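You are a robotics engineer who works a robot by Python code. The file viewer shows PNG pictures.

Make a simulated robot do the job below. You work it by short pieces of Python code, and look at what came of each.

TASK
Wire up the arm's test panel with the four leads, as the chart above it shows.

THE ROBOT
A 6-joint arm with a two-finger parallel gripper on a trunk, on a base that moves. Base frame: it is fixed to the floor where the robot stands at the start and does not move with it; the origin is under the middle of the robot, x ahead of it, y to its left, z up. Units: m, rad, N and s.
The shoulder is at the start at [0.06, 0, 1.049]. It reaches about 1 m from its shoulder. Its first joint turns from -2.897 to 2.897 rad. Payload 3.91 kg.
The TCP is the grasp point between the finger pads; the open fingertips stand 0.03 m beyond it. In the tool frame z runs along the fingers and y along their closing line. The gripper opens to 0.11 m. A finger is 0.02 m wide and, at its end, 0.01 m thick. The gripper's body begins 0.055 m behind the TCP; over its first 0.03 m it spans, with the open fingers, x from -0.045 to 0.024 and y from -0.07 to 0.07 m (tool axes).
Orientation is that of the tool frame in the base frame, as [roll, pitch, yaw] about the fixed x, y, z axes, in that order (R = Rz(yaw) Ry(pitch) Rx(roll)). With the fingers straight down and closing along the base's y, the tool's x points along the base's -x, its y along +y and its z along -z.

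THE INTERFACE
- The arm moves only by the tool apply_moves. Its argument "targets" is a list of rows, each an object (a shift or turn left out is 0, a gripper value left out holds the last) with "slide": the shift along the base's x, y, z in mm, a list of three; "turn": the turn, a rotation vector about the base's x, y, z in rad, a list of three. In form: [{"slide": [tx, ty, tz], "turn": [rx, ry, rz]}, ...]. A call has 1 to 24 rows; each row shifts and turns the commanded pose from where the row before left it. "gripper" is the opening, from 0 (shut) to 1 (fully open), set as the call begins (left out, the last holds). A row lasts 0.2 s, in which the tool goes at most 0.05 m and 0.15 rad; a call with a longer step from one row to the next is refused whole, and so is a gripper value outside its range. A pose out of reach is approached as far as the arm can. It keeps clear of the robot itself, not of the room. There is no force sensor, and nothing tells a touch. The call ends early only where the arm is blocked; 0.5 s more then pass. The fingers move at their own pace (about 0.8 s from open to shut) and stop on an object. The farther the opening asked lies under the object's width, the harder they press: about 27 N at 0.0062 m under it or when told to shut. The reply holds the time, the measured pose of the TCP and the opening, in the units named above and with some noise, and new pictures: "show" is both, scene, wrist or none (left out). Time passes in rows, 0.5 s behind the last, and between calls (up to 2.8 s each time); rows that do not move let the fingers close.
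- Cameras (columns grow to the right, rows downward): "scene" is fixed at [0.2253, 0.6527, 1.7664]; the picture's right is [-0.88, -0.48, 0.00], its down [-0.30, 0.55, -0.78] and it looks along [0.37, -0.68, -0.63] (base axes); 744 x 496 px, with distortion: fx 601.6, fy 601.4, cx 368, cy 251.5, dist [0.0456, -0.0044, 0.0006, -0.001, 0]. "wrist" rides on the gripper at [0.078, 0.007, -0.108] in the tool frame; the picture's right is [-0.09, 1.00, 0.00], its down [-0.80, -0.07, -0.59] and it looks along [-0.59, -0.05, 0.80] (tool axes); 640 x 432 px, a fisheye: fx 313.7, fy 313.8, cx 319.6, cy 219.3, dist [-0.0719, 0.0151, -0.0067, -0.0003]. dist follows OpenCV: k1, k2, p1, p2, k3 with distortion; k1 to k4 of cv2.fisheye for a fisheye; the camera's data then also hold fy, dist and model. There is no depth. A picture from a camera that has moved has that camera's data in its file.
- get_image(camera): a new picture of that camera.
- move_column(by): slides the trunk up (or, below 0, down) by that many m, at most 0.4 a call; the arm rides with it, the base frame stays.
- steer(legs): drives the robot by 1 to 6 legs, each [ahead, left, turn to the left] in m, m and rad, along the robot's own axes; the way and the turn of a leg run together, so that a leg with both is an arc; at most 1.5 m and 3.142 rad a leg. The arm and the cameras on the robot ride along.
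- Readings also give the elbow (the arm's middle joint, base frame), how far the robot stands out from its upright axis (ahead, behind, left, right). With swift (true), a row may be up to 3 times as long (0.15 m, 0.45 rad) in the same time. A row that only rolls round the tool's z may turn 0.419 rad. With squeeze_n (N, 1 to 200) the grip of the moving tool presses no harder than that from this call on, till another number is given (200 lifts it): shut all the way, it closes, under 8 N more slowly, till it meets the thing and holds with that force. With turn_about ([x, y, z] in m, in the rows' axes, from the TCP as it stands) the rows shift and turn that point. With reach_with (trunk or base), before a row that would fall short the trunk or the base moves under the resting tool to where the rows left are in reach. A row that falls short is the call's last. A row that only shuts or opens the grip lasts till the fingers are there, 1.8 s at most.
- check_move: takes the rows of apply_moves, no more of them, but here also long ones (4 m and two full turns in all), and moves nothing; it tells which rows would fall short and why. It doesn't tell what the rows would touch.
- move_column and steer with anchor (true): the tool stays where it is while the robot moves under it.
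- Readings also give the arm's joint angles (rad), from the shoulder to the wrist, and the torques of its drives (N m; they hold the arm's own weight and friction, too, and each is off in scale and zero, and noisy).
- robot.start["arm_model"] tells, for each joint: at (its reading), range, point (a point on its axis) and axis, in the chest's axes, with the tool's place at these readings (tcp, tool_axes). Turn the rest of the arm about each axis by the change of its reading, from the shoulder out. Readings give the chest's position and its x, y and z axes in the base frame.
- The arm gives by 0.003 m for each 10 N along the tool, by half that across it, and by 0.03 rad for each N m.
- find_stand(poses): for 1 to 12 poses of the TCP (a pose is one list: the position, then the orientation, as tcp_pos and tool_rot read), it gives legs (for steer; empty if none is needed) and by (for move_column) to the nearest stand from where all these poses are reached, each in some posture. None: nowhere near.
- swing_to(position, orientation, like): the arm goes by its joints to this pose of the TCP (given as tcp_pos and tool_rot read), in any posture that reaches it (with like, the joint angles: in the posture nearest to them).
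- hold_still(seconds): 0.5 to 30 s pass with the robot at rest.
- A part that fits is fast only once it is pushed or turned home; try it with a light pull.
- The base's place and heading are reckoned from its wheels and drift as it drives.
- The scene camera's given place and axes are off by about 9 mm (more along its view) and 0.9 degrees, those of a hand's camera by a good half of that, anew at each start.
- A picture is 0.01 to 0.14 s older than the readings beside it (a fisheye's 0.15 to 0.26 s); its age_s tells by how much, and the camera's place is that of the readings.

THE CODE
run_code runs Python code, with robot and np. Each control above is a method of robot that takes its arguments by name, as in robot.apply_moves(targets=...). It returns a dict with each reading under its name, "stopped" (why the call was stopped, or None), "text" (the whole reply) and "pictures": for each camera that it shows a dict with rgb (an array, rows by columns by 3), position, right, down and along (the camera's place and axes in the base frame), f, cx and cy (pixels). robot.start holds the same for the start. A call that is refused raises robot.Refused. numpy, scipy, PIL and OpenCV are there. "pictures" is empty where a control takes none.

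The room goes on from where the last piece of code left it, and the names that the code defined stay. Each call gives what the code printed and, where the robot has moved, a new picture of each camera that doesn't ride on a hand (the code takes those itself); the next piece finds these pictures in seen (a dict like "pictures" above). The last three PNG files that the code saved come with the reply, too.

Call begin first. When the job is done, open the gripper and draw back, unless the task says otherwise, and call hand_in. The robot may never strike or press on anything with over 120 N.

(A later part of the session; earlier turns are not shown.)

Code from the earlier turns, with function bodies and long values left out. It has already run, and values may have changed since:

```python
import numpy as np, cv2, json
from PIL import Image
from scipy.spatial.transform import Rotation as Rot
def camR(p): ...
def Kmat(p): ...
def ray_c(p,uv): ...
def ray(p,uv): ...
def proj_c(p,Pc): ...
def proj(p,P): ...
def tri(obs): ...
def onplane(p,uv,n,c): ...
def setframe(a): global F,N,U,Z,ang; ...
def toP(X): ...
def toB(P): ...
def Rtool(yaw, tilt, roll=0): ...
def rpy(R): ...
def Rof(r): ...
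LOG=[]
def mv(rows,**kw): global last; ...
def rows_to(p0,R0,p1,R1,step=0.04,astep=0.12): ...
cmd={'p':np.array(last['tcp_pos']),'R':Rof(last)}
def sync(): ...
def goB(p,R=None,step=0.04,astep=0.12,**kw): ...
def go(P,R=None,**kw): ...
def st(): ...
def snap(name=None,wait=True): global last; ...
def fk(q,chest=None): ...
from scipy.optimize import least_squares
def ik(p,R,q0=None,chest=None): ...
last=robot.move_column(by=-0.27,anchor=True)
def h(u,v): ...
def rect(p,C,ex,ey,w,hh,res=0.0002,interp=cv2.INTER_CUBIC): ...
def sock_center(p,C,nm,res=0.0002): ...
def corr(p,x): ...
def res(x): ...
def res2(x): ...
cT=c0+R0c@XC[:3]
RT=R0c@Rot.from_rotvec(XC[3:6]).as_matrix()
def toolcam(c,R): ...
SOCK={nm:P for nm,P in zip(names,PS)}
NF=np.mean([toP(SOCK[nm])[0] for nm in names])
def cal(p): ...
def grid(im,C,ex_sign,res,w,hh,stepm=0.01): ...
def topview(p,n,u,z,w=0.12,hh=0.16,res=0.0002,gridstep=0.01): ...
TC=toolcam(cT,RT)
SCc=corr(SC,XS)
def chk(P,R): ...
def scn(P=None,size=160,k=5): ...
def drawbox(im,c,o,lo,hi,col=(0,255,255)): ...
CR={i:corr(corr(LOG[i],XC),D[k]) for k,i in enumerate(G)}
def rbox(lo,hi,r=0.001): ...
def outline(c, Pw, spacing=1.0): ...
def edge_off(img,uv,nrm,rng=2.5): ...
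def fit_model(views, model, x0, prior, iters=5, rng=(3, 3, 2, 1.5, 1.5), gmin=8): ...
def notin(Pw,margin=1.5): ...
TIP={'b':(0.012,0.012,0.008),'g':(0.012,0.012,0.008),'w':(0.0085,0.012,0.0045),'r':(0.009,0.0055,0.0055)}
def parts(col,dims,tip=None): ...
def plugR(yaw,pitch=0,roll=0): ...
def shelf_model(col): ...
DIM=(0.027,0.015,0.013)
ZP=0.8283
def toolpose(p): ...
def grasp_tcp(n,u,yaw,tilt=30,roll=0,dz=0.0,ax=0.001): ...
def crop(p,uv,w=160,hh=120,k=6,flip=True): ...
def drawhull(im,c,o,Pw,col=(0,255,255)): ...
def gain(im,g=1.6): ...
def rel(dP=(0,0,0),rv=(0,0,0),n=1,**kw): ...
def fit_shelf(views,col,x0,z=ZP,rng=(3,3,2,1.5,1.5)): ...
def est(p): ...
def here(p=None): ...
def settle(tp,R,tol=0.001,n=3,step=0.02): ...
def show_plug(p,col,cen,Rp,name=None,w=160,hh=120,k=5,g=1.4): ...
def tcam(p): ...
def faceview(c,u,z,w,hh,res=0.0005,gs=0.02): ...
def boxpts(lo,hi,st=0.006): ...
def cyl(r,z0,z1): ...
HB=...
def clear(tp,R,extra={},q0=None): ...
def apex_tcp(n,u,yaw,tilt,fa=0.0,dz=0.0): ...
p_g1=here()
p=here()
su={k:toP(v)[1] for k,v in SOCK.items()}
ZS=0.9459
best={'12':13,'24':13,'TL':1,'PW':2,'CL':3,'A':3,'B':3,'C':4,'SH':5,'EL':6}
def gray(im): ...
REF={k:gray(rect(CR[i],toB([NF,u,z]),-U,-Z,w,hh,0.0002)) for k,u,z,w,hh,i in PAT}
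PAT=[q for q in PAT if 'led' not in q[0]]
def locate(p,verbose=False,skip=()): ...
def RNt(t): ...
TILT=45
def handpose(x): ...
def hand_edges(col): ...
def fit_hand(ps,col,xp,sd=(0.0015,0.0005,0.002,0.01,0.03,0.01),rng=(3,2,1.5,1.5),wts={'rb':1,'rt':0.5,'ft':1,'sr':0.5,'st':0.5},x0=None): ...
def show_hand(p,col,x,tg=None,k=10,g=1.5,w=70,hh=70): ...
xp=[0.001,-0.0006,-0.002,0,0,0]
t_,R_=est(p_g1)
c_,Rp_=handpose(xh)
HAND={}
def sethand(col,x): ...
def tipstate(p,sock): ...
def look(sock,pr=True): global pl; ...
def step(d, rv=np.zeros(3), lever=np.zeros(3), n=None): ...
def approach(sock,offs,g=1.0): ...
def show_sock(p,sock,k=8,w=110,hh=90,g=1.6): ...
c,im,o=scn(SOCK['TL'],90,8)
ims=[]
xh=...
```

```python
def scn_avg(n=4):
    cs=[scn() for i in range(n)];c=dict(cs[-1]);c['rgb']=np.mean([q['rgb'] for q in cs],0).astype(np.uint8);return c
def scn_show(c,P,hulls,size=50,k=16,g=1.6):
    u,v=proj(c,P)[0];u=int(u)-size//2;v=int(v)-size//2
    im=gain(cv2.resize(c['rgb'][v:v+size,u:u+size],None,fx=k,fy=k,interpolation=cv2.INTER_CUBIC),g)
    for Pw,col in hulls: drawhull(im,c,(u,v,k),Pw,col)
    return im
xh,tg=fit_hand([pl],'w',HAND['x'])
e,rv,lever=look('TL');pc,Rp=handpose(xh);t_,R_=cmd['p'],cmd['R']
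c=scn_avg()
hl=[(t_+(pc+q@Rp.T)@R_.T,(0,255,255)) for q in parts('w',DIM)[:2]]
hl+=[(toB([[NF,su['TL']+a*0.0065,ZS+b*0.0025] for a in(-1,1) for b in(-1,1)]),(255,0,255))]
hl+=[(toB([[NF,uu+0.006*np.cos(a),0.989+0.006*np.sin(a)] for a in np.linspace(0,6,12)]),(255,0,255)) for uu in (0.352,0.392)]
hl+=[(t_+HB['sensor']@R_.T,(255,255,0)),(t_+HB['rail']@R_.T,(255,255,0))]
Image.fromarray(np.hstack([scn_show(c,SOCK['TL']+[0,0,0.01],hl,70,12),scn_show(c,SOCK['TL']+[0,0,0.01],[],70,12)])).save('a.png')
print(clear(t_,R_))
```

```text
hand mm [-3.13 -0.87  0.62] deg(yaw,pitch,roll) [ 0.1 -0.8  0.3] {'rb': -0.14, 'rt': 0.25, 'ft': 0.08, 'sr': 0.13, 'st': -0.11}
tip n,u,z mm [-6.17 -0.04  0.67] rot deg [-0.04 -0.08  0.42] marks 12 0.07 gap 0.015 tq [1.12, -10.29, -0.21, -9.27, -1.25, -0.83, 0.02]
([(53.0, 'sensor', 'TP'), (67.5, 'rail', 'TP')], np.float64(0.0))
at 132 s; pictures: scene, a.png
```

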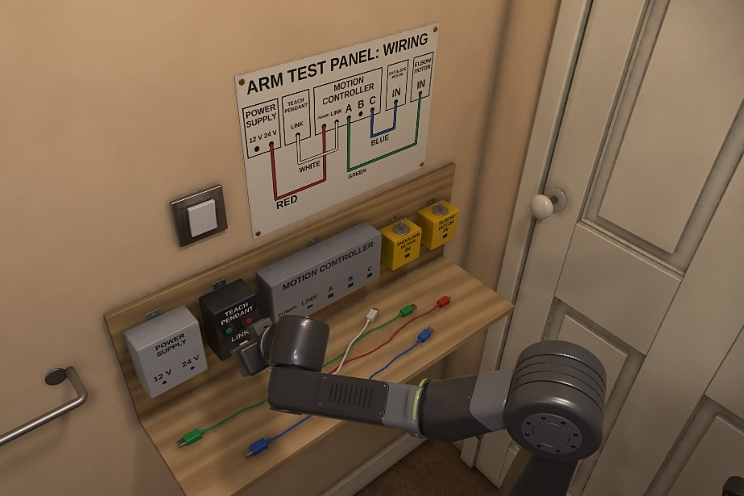

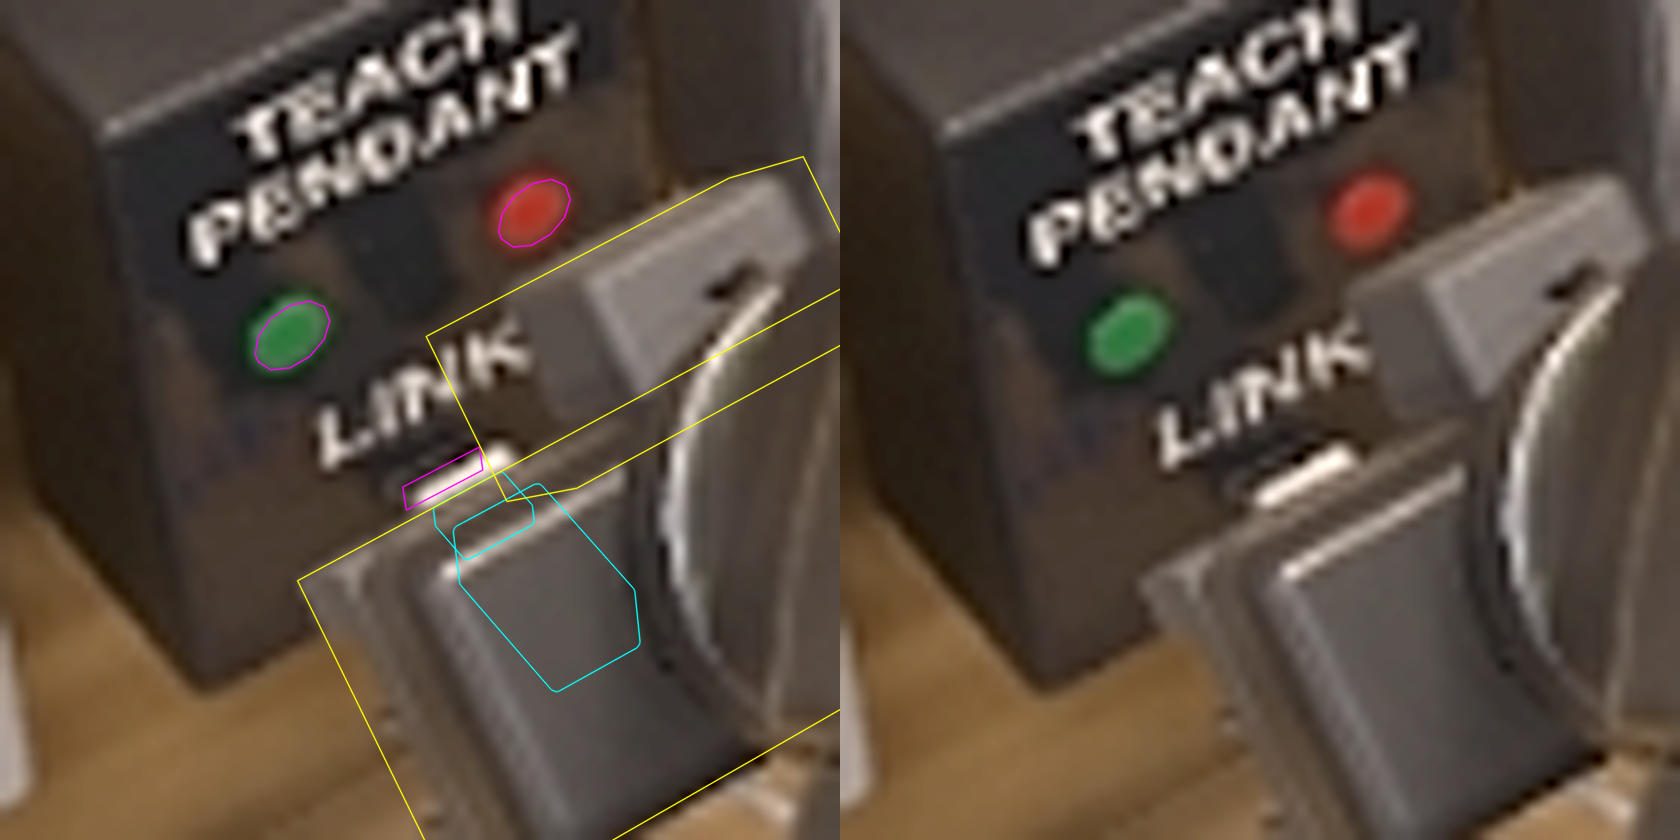

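```python
DIM=(0.028,0.0157,0.0135)
for ax in (0.003,0.005,0.007):
    xh,tg=fit_hand([pl],'w',[ax,-0.0007,-0.001,0,0,0],sd=(0.0001,0.0005,0.002,0.01,0.03,0.01))
    sethand('w',xh);e,rv,lever,_,_=tipstate(pl,'TL');pc,Rp=handpose(xh)
    edge=cmd['p']+(pc+Rp@[DIM[0]/2-0.0005,0,DIM[2]/2-0.0003])@cmd['R'].T
    u,v=proj(c,SOCK['TL']+[0,0,0.01])[0];o=np.array([int(u)-35,int(v)-35])
    print(ax,np.round(e*1000,2),np.round(np.degrees(rv),1),'edge in crop',(proj(c,edge)[0]-o+0.5)*12-0.5,'seen (464,476)')
```

```text
hand mm [ 3.   -0.97 -0.9 ] deg(yaw,pitch,roll) [ 0.1 -0.9  0.1] {'rb': -0.18, 'rt': 0.31, 'ft': 0.08, 'sr': 0.2, 'st': -0.08}
0.003 [-0.67 -0.26  0.6 ] [-0.3 -1.9  0.5] edge in crop [473.9033 484.3617] seen (464,476)
hand mm [ 4.99 -0.96 -1.37] deg(yaw,pitch,roll) [ 0.1 -1.3 -0.1] {'rb': -0.37, 'rt': 0.49, 'ft': 0.08, 'sr': 0.1, 'st': 0.04}
0.005 [ 1.33 -0.23  0.34] [-0.4 -2.4  0.5] edge in crop [467.0646 478.418 ] seen (464,476)
hand mm [ 6.99 -0.98 -1.85] deg(yaw,pitch,roll) [ 0.1 -1.8 -0.1] {'rb': -0.44, 'rt': 0.77, 'ft': 0.08, 'sr': 0.01, 'st': 0.09}
0.007 [ 3.32 -0.24  0.1 ] [-0.5 -2.9  0.5] edge in crop [460.5852 472.3043] seen (464,476)
at 132 s; pictures: none, as the robot has not moved
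```

```python
xh,tg=fit_hand([pl],'w',[0.0057,-0.0007,-0.001,0,0,0],sd=(0.0001,0.0005,0.002,0.01,0.03,0.01));sethand('w',xh)
def refit(ax=None):
    x0=HAND['x'].copy()
    xh,tg=fit_hand([pl],HAND['col'],x0,sd=(0.0001,0.0005,0.002,0.01,0.03,0.01));return xh
for d in [(0.0015,0,0.0007),(0.002,0,0),(0.002,0,0),(0.002,0,0)]:
    step(d);e,rv,lever=look('TL');refit()
c=scn_avg();Image.fromarray(np.hstack([show_sock(pl,'TL',k=8,hh=105),scn_show(c,SOCK['TL']+[0,0,0.01],[],70,12)])).save('a.png')
```

```text
hand mm [ 5.69 -0.96 -1.54] deg(yaw,pitch,roll) [ 0.1 -1.5 -0.1] {'rb': -0.37, 'rt': 0.61, 'ft': 0.08, 'sr': 0.02, 'st': 0.05}
tip n,u,z mm [ 3.03 -0.15  0.31] rot deg [-0.48 -2.18  0.36] marks 12 0.08 gap 0.015 tq [1.19, -10.94, -0.02, -10.82, -1.67, -1.59, -0.01]
hand mm [ 5.69 -0.98 -1.54] deg(yaw,pitch,roll) [ 0.1 -1.5 -0.2] {'rb': -0.33, 'rt': 0.64, 'ft': 0.07, 'sr': -0.03, 'st': 0.05}
tip n,u,z mm [ 3.86 -0.07  0.3 ] rot deg [-0.44 -2.22  0.44] marks 12 0.07 gap 0.015 tq [1.58, -10.03, -0.19, -11.04, -1.75, -1.63, -0.01]
hand mm [ 5.69 -0.98 -1.54] deg(yaw,pitch,roll) [ 0.1 -1.5 -0.2] {'rb': -0.41, 'rt': 0.62, 'ft': 0.07, 'sr': -0.03, 'st': 0.06}
tip n,u,z mm [ 7.23 -0.05  0.47] rot deg [-0.45 -2.21  0.46] marks 12 0.07 gap 0.015 tq [1.37, -11.13, -0.25, -10.91, -1.78, -1.48, 0.06]
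hand mm [ 5.69 -1.   -1.55] deg(yaw,pitch,roll) [ 0.1 -1.5 -0.2] {'rb': -0.37, 'rt': 0.74, 'ft': 0.07, 'sr': -0.05, 'st': 0.02}
tip n,u,z mm [ 7.69 -0.09  0.47] rot deg [-0.45 -1.99  0.43] marks 12 0.07 gap 0.015 tq [2.23, -10.99, -0.06, -11.59, -2.0, -1.81, 0.0]
hand mm [ 5.69 -0.98 -1.55] deg(yaw,pitch,roll) [ 0.1 -1.5 -0.2] {'rb': -0.36, 'rt': 0.65, 'ft': 0.08, 'sr': -0.04, 'st': 0.05}
at 136 s; pictures: scene, a.png
```

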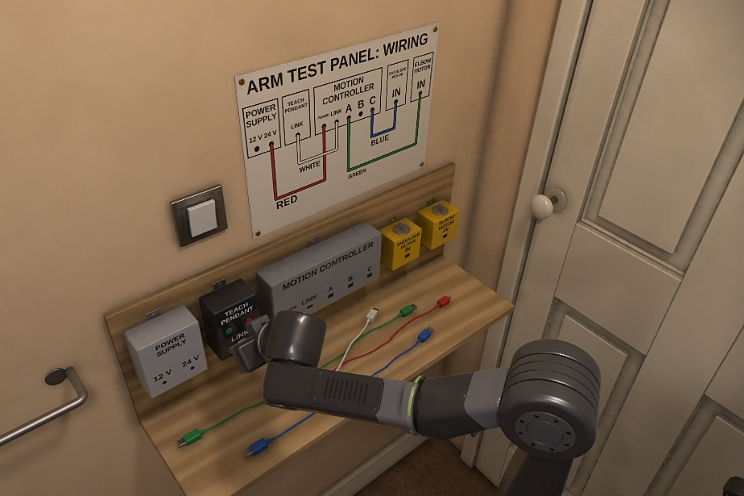

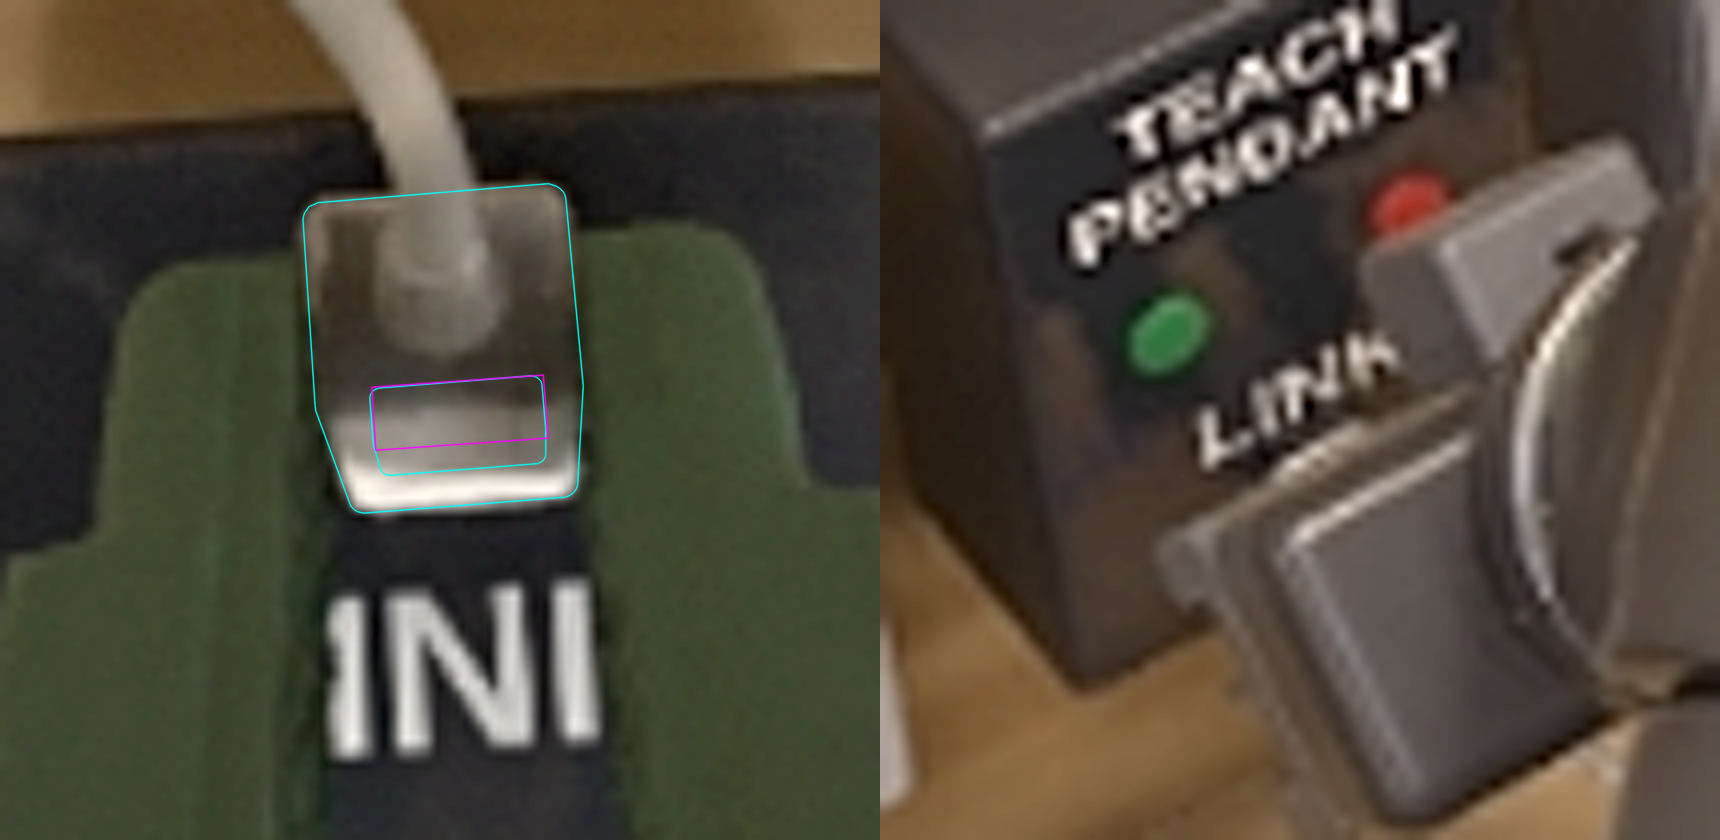

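```python
prev=e[0]
for i in range(3):
    step((0.0015,0,0));e,rv,lever=look('TL');refit()
    if last['joint torques'][5]<-3.3: break
c=scn_avg();Image.fromarray(np.hstack([show_sock(pl,'TL',k=8,hh=105),scn_show(c,SOCK['TL']+[0,0,0.01],[],70,12)])).save('a.png')
```

```text
tip n,u,z mm [ 7.81 -0.09  0.49] rot deg [-0.48 -1.87  0.36] marks 12 0.07 gap 0.015 tq [2.63, -10.41, -0.06, -12.35, -2.31, -2.24, -0.01]
hand mm [ 5.69 -0.98 -1.55] deg(yaw,pitch,roll) [ 0.1 -1.5 -0.2] {'rb': -0.36, 'rt': 0.69, 'ft': 0.07, 'sr': -0.01, 'st': 0.03}
tip n,u,z mm [ 7.86 -0.08  0.47] rot deg [-0.49 -1.45  0.31] marks 12 0.08 gap 0.015 tq [2.91, -9.84, -0.26, -13.23, -2.55, -2.73, -0.08]
hand mm [ 5.69 -0.98 -1.56] deg(yaw,pitch,roll) [ 0.1 -1.6 -0.2] {'rb': -0.34, 'rt': 0.6, 'ft': 0.08, 'sr': -0.02, 'st': 0.03}
tip n,u,z mm [ 7.87 -0.07  0.48] rot deg [-0.49 -1.45  0.32] marks 12 0.08 gap 0.015 tq [3.06, -10.0, 0.1, -13.06, -2.55, -2.7, -0.04]
hand mm [ 5.69 -0.98 -1.56] deg(yaw,pitch,roll) [ 0.1 -1.5 -0.2] {'rb': -0.33, 'rt': 0.56, 'ft': 0.07, 'sr': -0.01, 'st': 0.03}
at 139 s; pictures: scene, a.png
```

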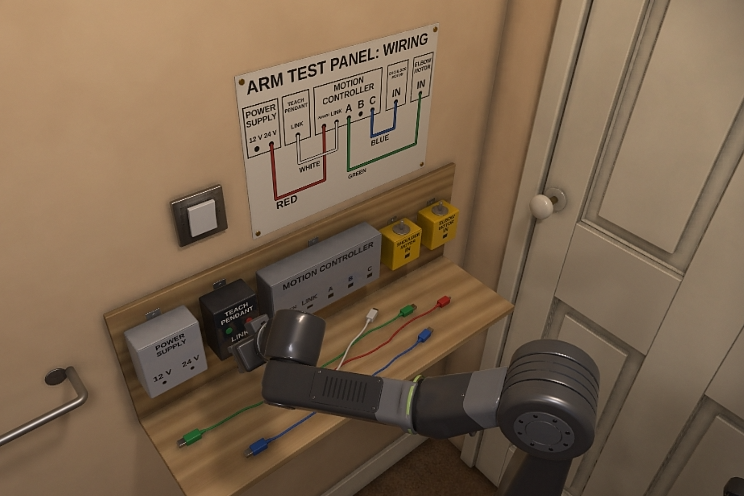

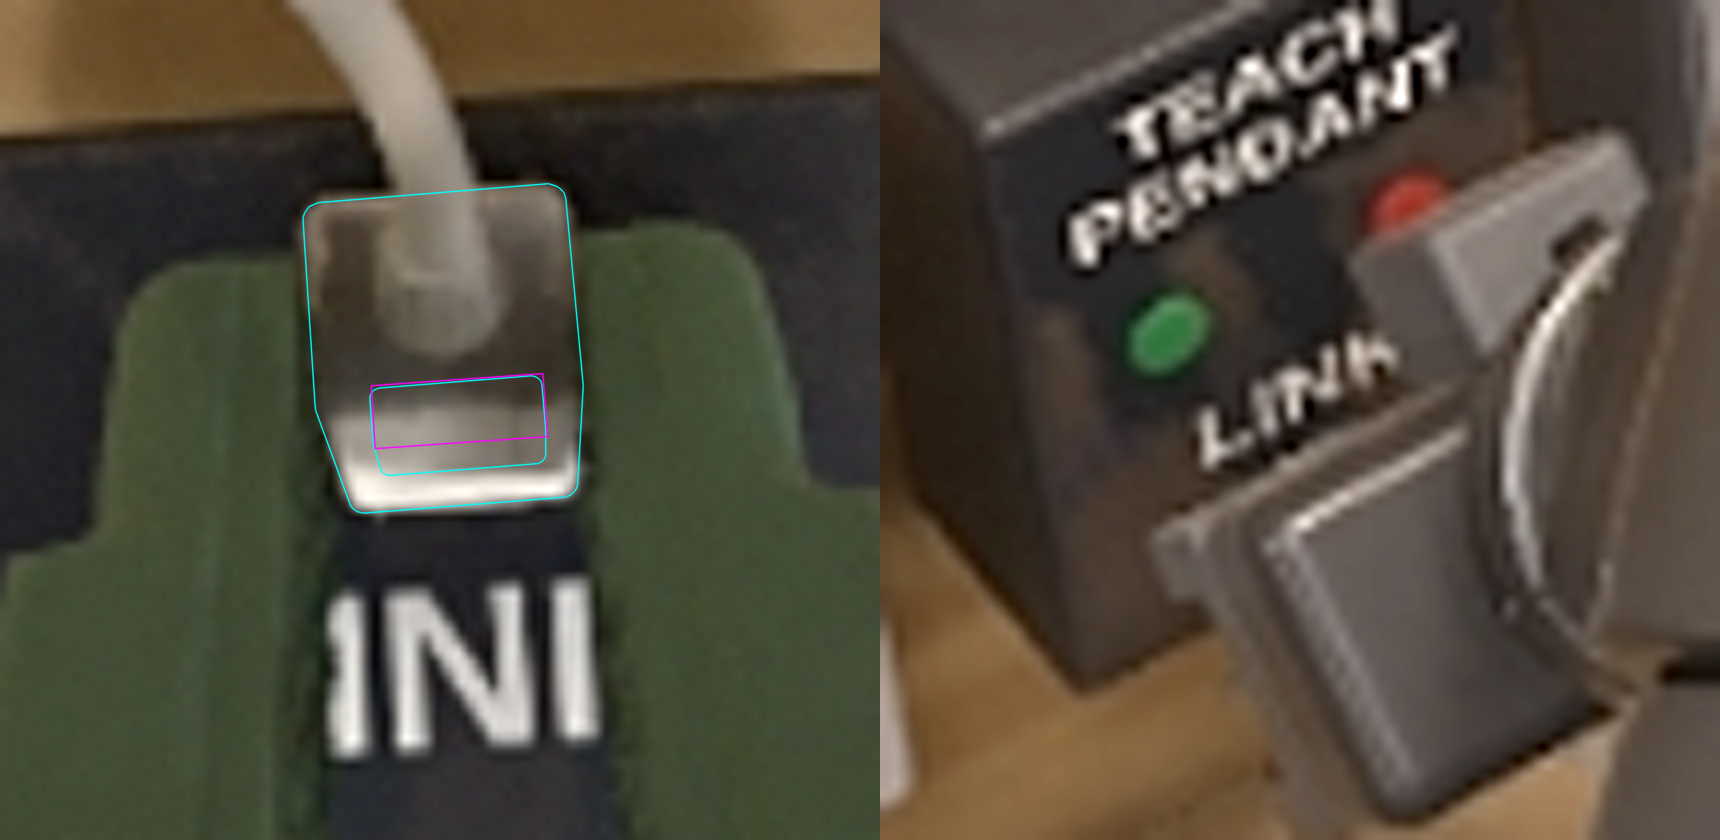

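```python
for i in range(7):
    step((-0.001,0,0));e,rv,lever=look('TL')
    if last['joint torques'][5]>-0.15 or e[0]<0.007: break
```

```text
tip n,u,z mm [ 7.91 -0.07  0.5 ] rot deg [-0.49 -1.73  0.31] marks 12 0.07 gap 0.015 tq [3.09, -9.12, -0.18, -12.34, -2.35, -2.55, -0.03]
tip n,u,z mm [ 7.9  -0.05  0.5 ] rot deg [-0.42 -1.74  0.42] marks 12 0.08 gap 0.015 tq [3.69, -9.46, -0.17, -12.02, -2.29, -2.15, -0.04]
tip n,u,z mm [ 7.92 -0.03  0.53] rot deg [-0.37 -1.95  0.46] marks 12 0.07 gap 0.015 tq [3.24, -9.8, -0.18, -11.19, -2.12, -1.71, -0.01]
tip n,u,z mm [ 7.91 -0.04  0.54] rot deg [-0.41 -2.07  0.38] marks 12 0.07 gap 0.015 tq [2.23, -9.64, -0.19, -10.95, -1.89, -1.71, -0.03]
tip n,u,z mm [7.92 0.01 0.55] rot deg [-0.36 -2.17  0.46] marks 12 0.07 gap 0.015 tq [2.46, -10.3, -0.27, -10.28, -1.84, -1.36, -0.02]
tip n,u,z mm [7.91 0.01 0.55] rot deg [-0.37 -2.19  0.41] marks 12 0.08 gap 0.015 tq [2.55, -10.71, -0.01, -9.35, -1.59, -0.93, -0.04]
tip n,u,z mm [7.88 0.01 0.56] rot deg [-0.37 -2.32  0.4 ] marks 12 0.08 gap 0.015 tq [1.39, -10.57, -0.05, -9.17, -1.45, -0.84, 0.0]
at 145 s; pictures: scene
```

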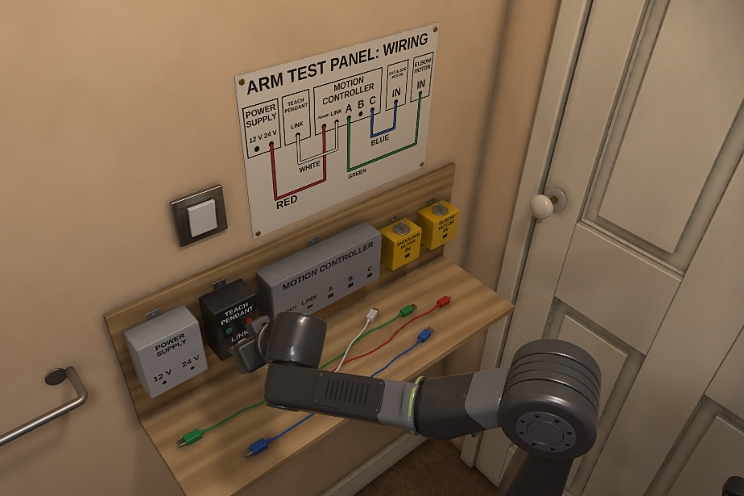

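```python
def force(t0,pt=None):
    q=np.array(last['joint angles']);idx=[0,1,3,4,5];off=np.array([0,0,0.03])
    def f(q):
        a,R,_=fk(q);return a+R@off
    J=np.array([(f(q+np.eye(7)[i]*1e-4)-f(q))/1e-4 for i in idx])
    w=1/np.array([0.5,0.7,0.25,0.08,0.08]);d=(np.array(last['joint torques'])-t0)[idx]
    return toP(np.linalg.lstsq(J*w[:,None],d*w,rcond=None)[0])  # force the hand exerts (panel axes)
T0=np.array([0.15,-12.3,-0.2,-8.85,-1.11,-0.5,0])
print(force(T0))
for i in range(5):
    step((-0.0008,0,0));e,rv,lever=look('TL');f=force(T0);print('  F',np.round(f,1))
    if f[0]<-2 or e[0]<0.0073: break
```

```text
[ 6.5023 -1.0004 -1.7923]
tip n,u,z mm [7.83 0.01 0.57] rot deg [-0.38 -2.58  0.43] marks 12 0.07 gap 0.015 tq [1.2, -11.25, -0.21, -8.64, -1.17, -0.45, -0.02]
  F [ 2.8 -1.1 -1.5]
tip n,u,z mm [ 7.79 -0.01  0.57] rot deg [-0.44 -2.74  0.37] marks 12 0.07 gap 0.015 tq [0.28, -11.07, -0.06, -7.79, -0.85, -0.31, -0.03]
  F [ 0.6 -0.  -2.3]
tip n,u,z mm [ 7.67 -0.01  0.56] rot deg [-0.43 -2.87  0.44] marks 12 0.08 gap 0.015 tq [-0.08, -11.09, -0.24, -6.74, -0.48, 0.22, -0.01]
  F [-3.2 -0.3 -2.9]
at 148 s; pictures: scene
```

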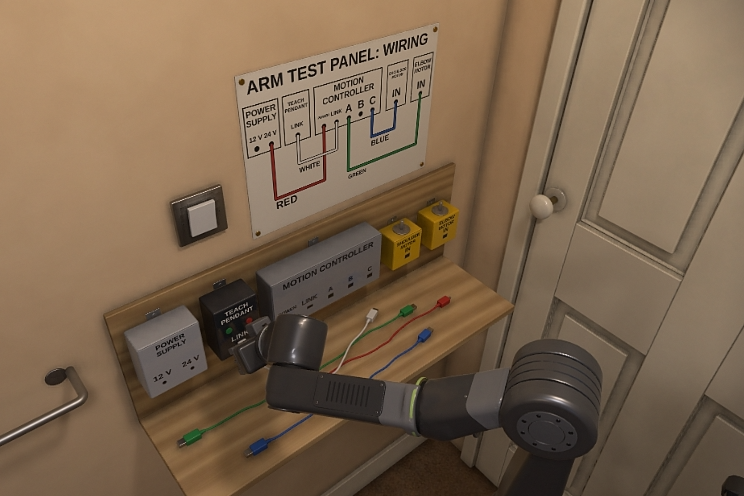

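```python
step((0.004,0,0.0005));e,rv,lever=look('TL');print(force(T0))
step((-0.002,0,0));e,rv,lever=look('TL');print(force(T0))
rel(n=4,gripper=0.27);p=snap();i1=show_sock(p,'TL',k=6,w=130,hh=100)
here(p);goB(cmd['p']-0.05*cmd['R'][:,2]+[0,0,0.01],step=0.01)
go([0.56,0.43,1.0],Rtool(-35,40),gripper=0.6,step=0.02);p=snap('a.png');c,_,_=locate(p,True)
Rp=plugR(0);im,o=crop(p,proj(c,SOCK['TL'])[0],130,100,6);im=gain(im,1.5)
drawhull(im,c,o,toB([NF-DIM[0]/2,su['TL'],ZS])+parts('w',DIM)[0]@Rp.T)
Image.fromarray(np.hstack([i1,im])).save('b.png')
```

```text
tip n,u,z mm [ 7.72 -0.02  0.55] rot deg [-0.45 -2.25  0.43] marks 12 0.07 gap 0.015 tq [1.49, -11.26, -0.27, -10.61, -1.65, -1.4, -0.04]
[ 8.2248  0.0927 -0.2575]
tip n,u,z mm [ 7.72 -0.02  0.56] rot deg [-0.46 -2.31  0.38] marks 12 0.07 gap 0.015 tq [0.74, -11.6, -0.04, -9.78, -1.5, -1.17, 0.04]
[ 5.8051  0.3318 -0.4202]
['12', '12t', '24', '24t', 'TLt'] [ 0.2  0.2 -0.8 -1.3 -1.8  1.1] 0.06
at 156 s; pictures: scene, a.png, b.png
```

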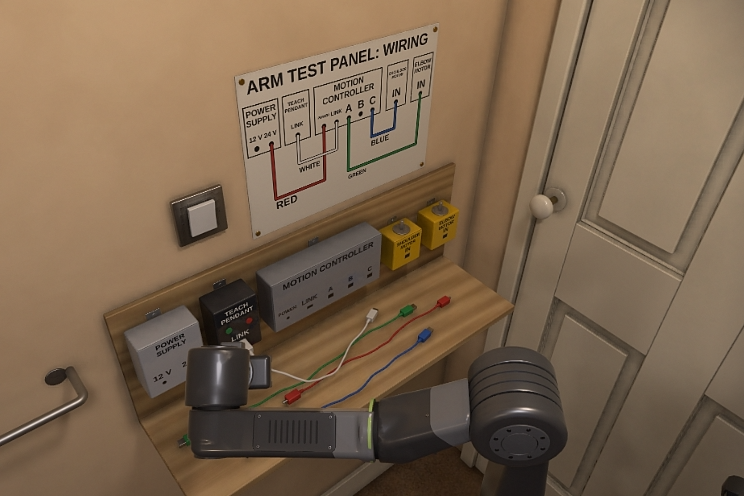

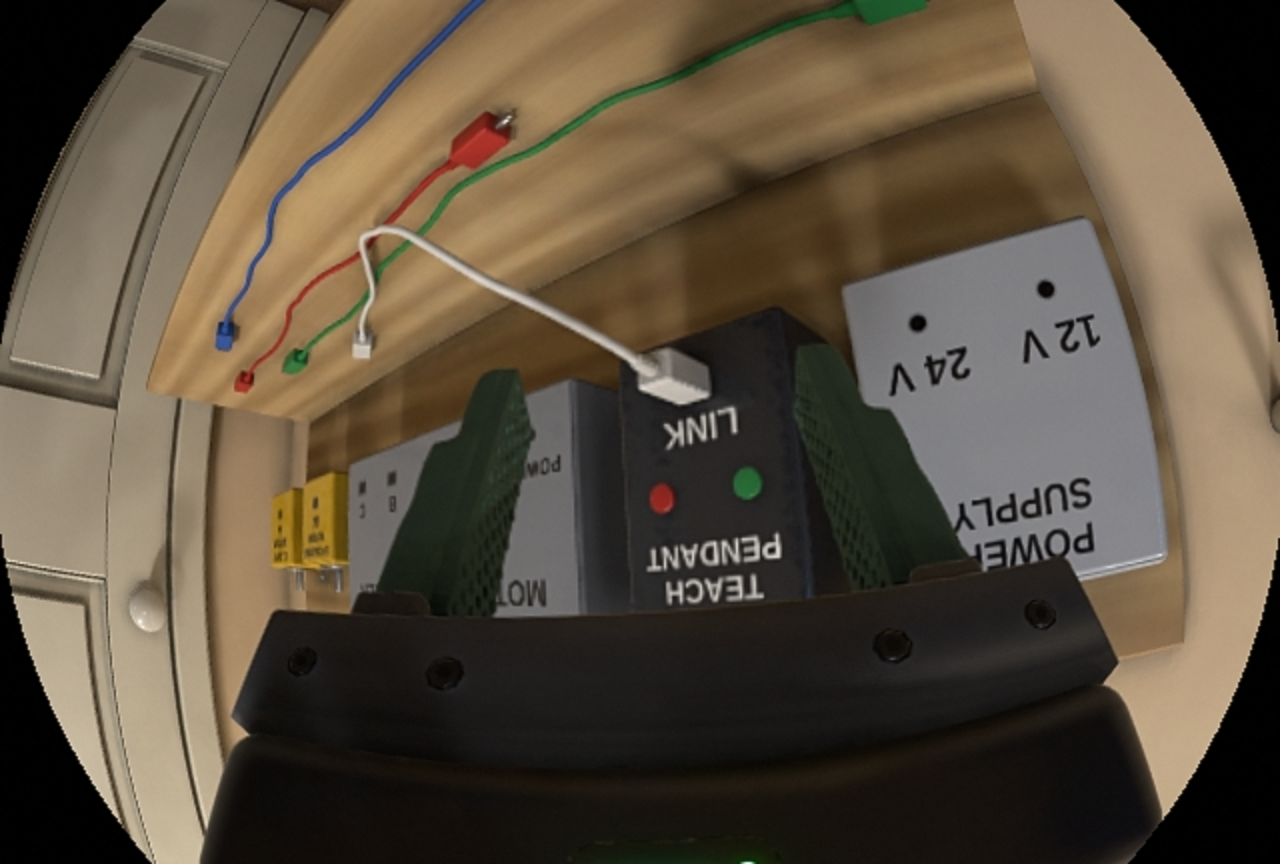

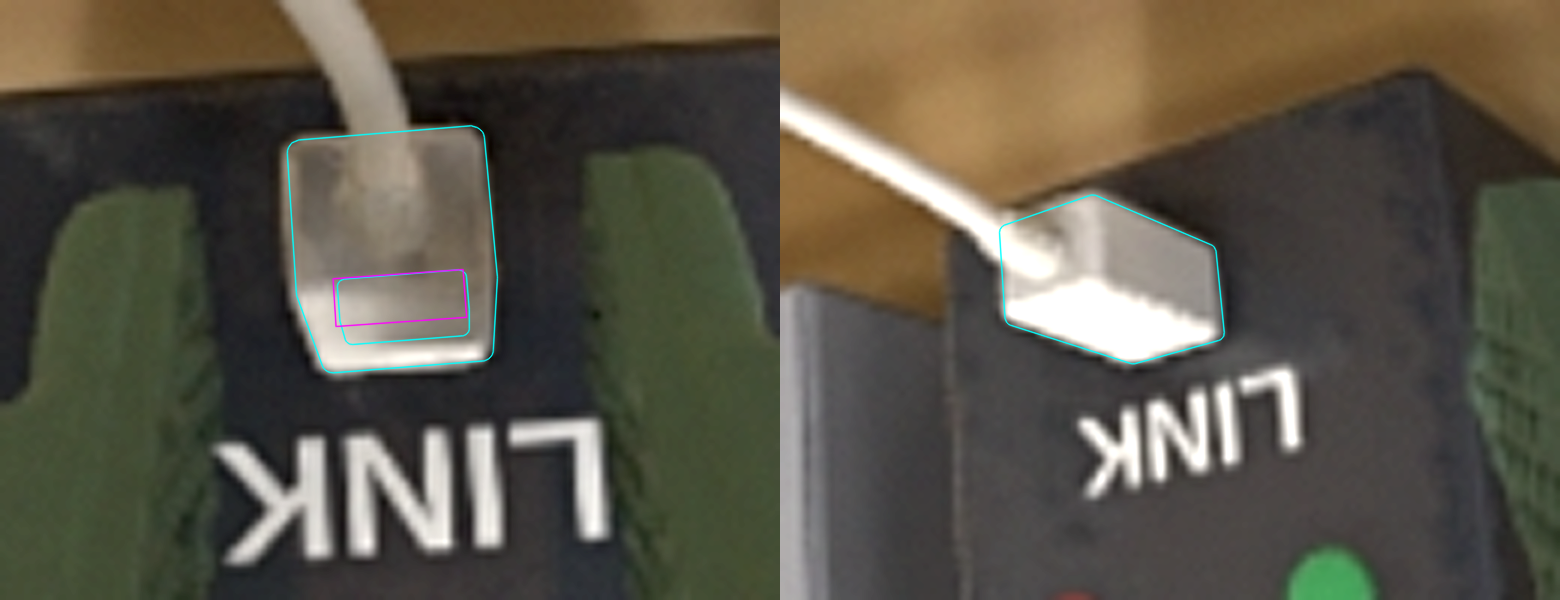

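```python
DIM=(0.028,0.0158,0.0132);TIP['w']=(0.008,0.012,0.0045)
print(toP(onplane(SCc,(372,315),Z,ZP)[0]))
here(p);go([0.54,0.25,1.02],Rtool(0,25));go([0.57,0.06,0.96],Rtool(0,10),gripper=0.6);p=snap('a.png');c,_,_=locate(p,True)
Image.fromarray(topview(c,0.61,0.06,0.83,0.26,0.2,0.00025)).save('b.png')
```

```text
[0.659  0.063  0.8283]
['PW', 'PWt', 'CL', 'EL'] [-0.5  0.1 -1.2 -2.5  1.9  0. ] 0.1
at 160 s; pictures: scene, a.png, b.png
```

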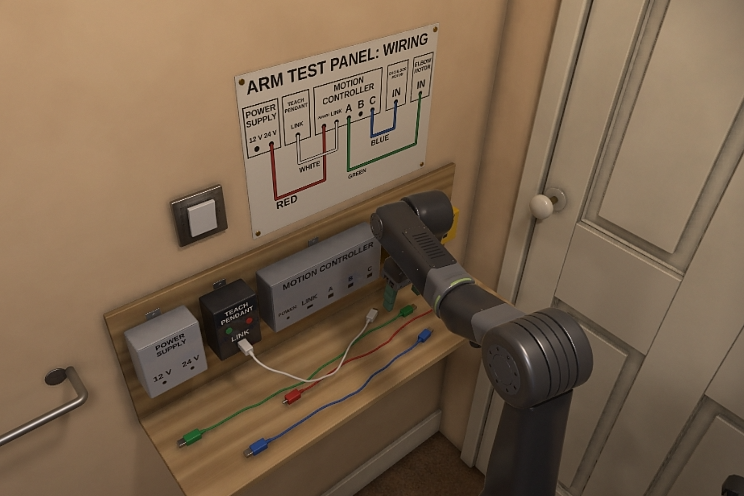

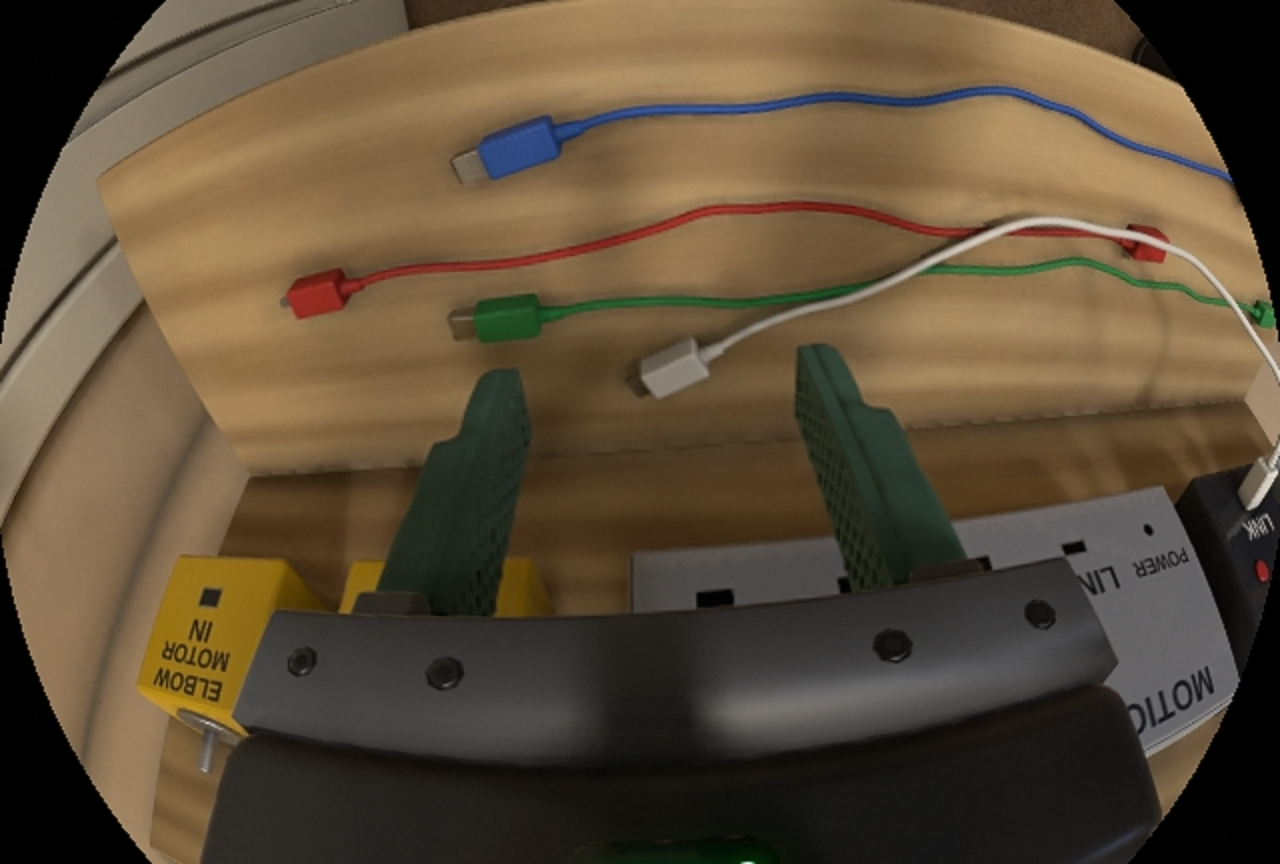

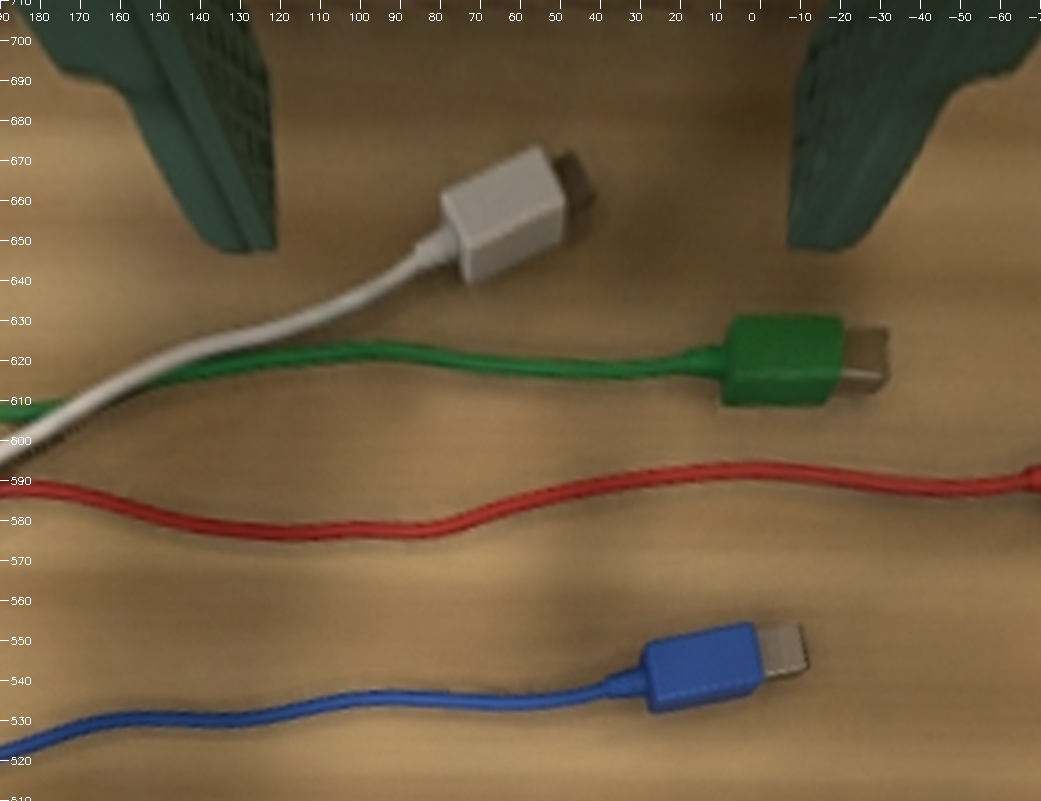

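```python
RAD=0.001
vs=[locate(LOG[-3])[0],locate(LOG[-2])[0]]
for rad in (0.001,0.0015,0.002):
    def m(x):
        cc=toB([NF-x[0]/2,su['TL']+x[3],ZS+x[4]]);Rp=plugR(0,x[5])
        return [(cc+rbox(-x[:3]/2,x[:3]/2,rad)@Rp.T,notin([cc+parts('w',x[:3])[2]@Rp.T],3))]
    x0=np.array([0.028,0.016,0.0135,0,0,0]);x,e,dat=fit_model(vs,m,x0,lambda x:(x-x0)*[100,100,100,300,300,10]);print(rad,np.round(x*1000,2),e)
cW=c
xw,e=fit_shelf([cW],'w',np.array([0.6555,0.0635,np.radians(-63)]));print(xw,np.degrees(xw[2]),e)
for t,yaw in [(40,-35),(42,-40),(45,-45)]:
    tp,R=apex_tcp(xw[0],xw[1],yaw,t,-0.003);print(t,yaw,clear(tp,R))
```

```text
0.001 [ 28.51  15.94  13.24  -0.2   -0.45 -47.54] 0.17778509618000388
0.0015 [ 28.36  16.04  13.64  -0.21  -0.48 -45.87] 0.16571057773382109
0.002 [ 28.45  16.12  14.07  -0.22  -0.48 -38.61] 0.1492299500293888
[ 0.6575  0.0639 -1.1196] -64.14702775856408 0.3000845152541003
40 -35 ([(2.8, 'sensor', 'MC'), (6.2, 'rail', 'MC')], np.float64(0.0))
42 -40 ([(3.0, 'sensor', 'MC'), (4.6, 'rail', 'MC')], np.float64(0.0))
45 -45 ([(3.9, 'rail', 'MC'), (4.1, 'sensor', 'MC')], np.float64(0.0))
at 160 s; pictures: none, as the robot has not moved
```

```python
DIM=(0.028,0.016,0.014);RAD=0.002
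def parts(col,dims,tip=None):
    L,W,H=dims;tl,tw,th=TIP[col] if tip is None else tip
    if col=='r':
        a=np.linspace(0,2*np.pi,24,endpoint=False);tp=np.array([[x,tw/2*np.cos(q),tw/2*np.sin(q)] for x in(L/2,L/2+tl) for q in a])
    else: tp=rbox([L/2-0.0005,-tw/2,-th/2],[L/2+tl,tw/2,th/2],0.001)
    a=np.linspace(0,2*np.pi,16,endpoint=False)
    rel_=np.array([[x,r_*np.cos(q),r_*np.sin(q)] for x,r_ in((-L/2,0.0035),(-L/2-0.012,0.003)) for q in a])
    return rbox([-L/2,-W/2,-H/2],[L/2,W/2,H/2],RAD),tp,rel_
def hand_edges(col):
    L,W,H=DIM;l,w,hh=L/2,W/2,H/2;r=RAD
    ve=np.arctan2(*( (RNt(TILT).T@(cT-np.array([0,0,0.03])))[[2,0]]*[1,-1] ))
    s_,c_=np.sin(ve),np.cos(ve);E=[]
    for y in np.r_[np.linspace(-0.006,-0.0042,4),np.linspace(0.0042,0.006,4)]: E.append(([-l+r-r*s_,y,-hh+r-r*c_],[0,1,0],'rb'))
    for y in np.linspace(-0.0055,0.0055,12):
        E.append(([-l+0.3*r,y,hh-0.3*r],[0,1,0],'rt'));E.append(([l-r+r*s_,y,hh-r+r*c_],[0,1,0],'ft'))
    for sg in(-1,1):
        for z in np.linspace(-0.005,0.0045,8): E.append(([-l+r,sg*w,z],[0,0,1],'sr'))
        for xx in np.linspace(-0.006,0.011,6): E.append(([xx,sg*w,hh-r],[1,0,0],'st'))
    return np.array([e[0] for e in E]),np.array([e[1] for e in E],float),np.array([e[2] for e in E])
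WT={'rb':1,'rt':0.25,'ft':1,'sr':0.5,'st':0.5}
for q in (p_g1,LOG[-14],pl): fit_hand([q],'w',[0.004,-0.0007,-0.001,0,0,0],sd=(0.003,0.0005,0.002,0.01,0.03,0.01),wts=WT)
xw,e=fit_shelf([cW],'w',xw);print(xw,np.degrees(xw[2]),e)
tp,R=apex_tcp(xw[0],xw[1],-39,45,-0.003,dz=-0.0005);print(clear(tp,R))
here();goB(tp-0.09*R[:,2]+[0,0,0.02],R,gripper=0.33);here()
goB(tp-0.03*R[:,2],R,step=0.02);here();p=settle(tp-0.012*R[:,2],R,step=0.01,n=2);st()
show_plug(p,'w',toB([xw[0],xw[1],ZP]),plugR(xw[2]),'b.png',200,140,5);Image.fromarray(p['rgb']).resize((1280,864),Image.BICUBIC).save('a.png')
```

```text
hand mm [ 3.48 -0.99 -1.5 ] deg(yaw,pitch,roll) [-0.   0.9  0.2] {'rb': -0.03, 'rt': 0.55, 'ft': -0.02, 'sr': -0.14, 'st': 0.11}
hand mm [ 3.53 -1.02 -1.14] deg(yaw,pitch,roll) [ 0.  -1.   0.1] {'rb': -0.16, 'rt': 0.59, 'ft': 0.06, 'sr': 0.2, 'st': -0.0}
hand mm [ 3.39 -1.06 -1.13] deg(yaw,pitch,roll) [ 0.  -0.9  0.1] {'rb': -0.13, 'rt': 0.51, 'ft': 0.09, 'sr': 0.11, 'st': -0.01}
[ 0.6574  0.0641 -1.111 ] -63.65373176178298 0.23373997046178221
([(7.8, 'sensor', 'MC'), (10.3, 'rail', 'MC')], np.float64(0.0))
settle err [ 0.7 -0.2 -0.1] 1
t 166.7 tcpP [0.6382 0.0799 0.8598] err mm [ 0.1 -0.1  0.3] rot err [ 0.    -0.001 -0.001] gap 0.0359 q [0.438, 0.379, 0.0, 1.778, -1.0, 0.513, 1.407]
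at 167 s; pictures: scene, b.png, a.png
```

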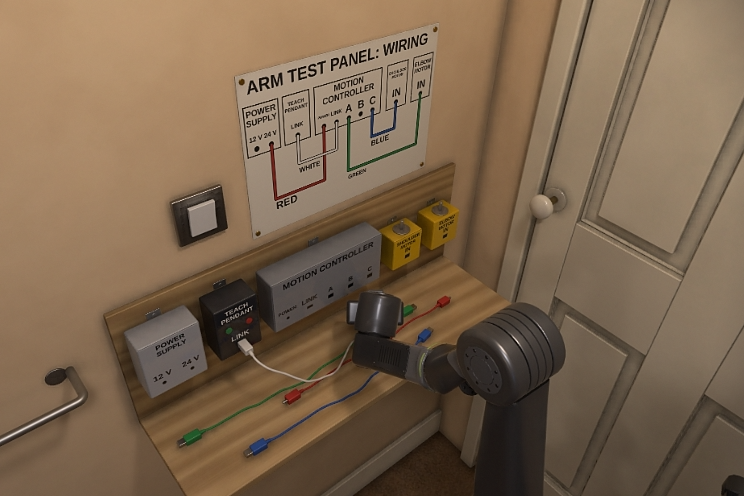

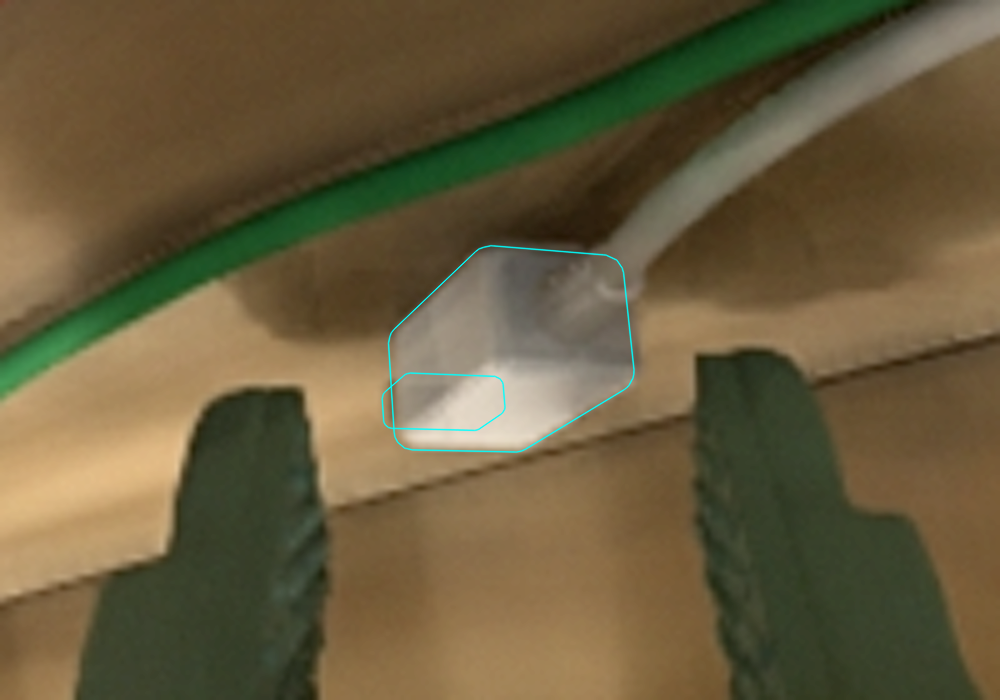

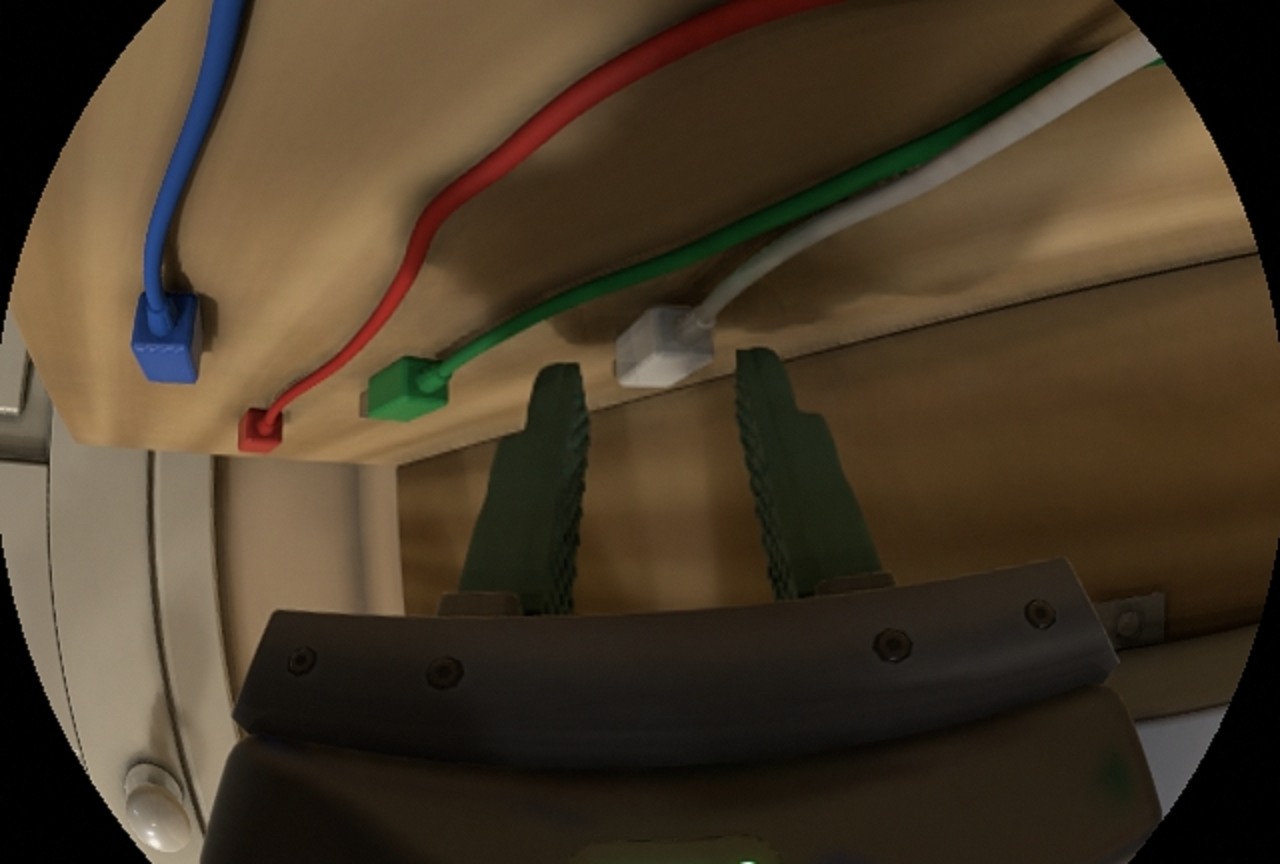

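```python
def pathchk(P,R,n=8,extra={}):
    q=np.array(last['joint angles']);p0,R0_=cmd['p'],cmd['R'];rv=Rot.from_matrix(R@R0_.T).as_rotvec();out=[];cm=(999,)
    for s_ in np.linspace(0,1,n+1)[1:]:
        pp=p0+(toB(P)-p0)*s_;RR=Rot.from_rotvec(rv*s_).as_matrix()@R0_;q,e=ik(pp,RR,q);out.append(q);cm=min(cm,clear(pp,RR,extra,q)[0][0])
    out=np.array(out);print('min j6 %.2f  j2 min %.2f  max|j7| %.2f'%(out[:,5].min(),out[:,1].min(),abs(out[:,6]).max()),cm);return cm[0],out[:,5].min()
def close_on():
    rel(n=8,gripper=0.0,squeeze_n=10);a=snap();g0=last['finger_gap']
    rel(n=4,gripper=0.0,squeeze_n=200);b=here();print('gap',g0,last['finger_gap']);return b
p0=settle(tp,R,step=0.005,n=1)
pg=close_on()
goB(cmd['p']-0.05*cmd['R'][:,2],step=0.008);p=here()
xh,tg=fit_hand([p],'w',[0.0,-0.001,-0.002,0,0,0],sd=(0.003,0.0005,0.002,0.01,0.03,0.01),wts=WT)
Image.fromarray(np.hstack([show_hand(pg,'w',xh),show_hand(p,'w',xh,tg)])).save('a.png')
pathchk([0.585,0.16,0.965],Rtool(-15,45))
```

```text
settle err [ 0.2 -0.1  0.6] 1
gap 0.0156 0.0148
hand mm [-0.71 -1.1  -2.09] deg(yaw,pitch,roll) [-0.1  1.1  0.1] {'rb': -0.04, 'rt': 0.65, 'ft': -0.01, 'sr': 0.02, 'st': 0.09}
min j6 0.59  j2 min 0.08  max|j7| 1.25 (34.2, 'rail', 'MC')
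at 176 s; pictures: scene, a.png
```

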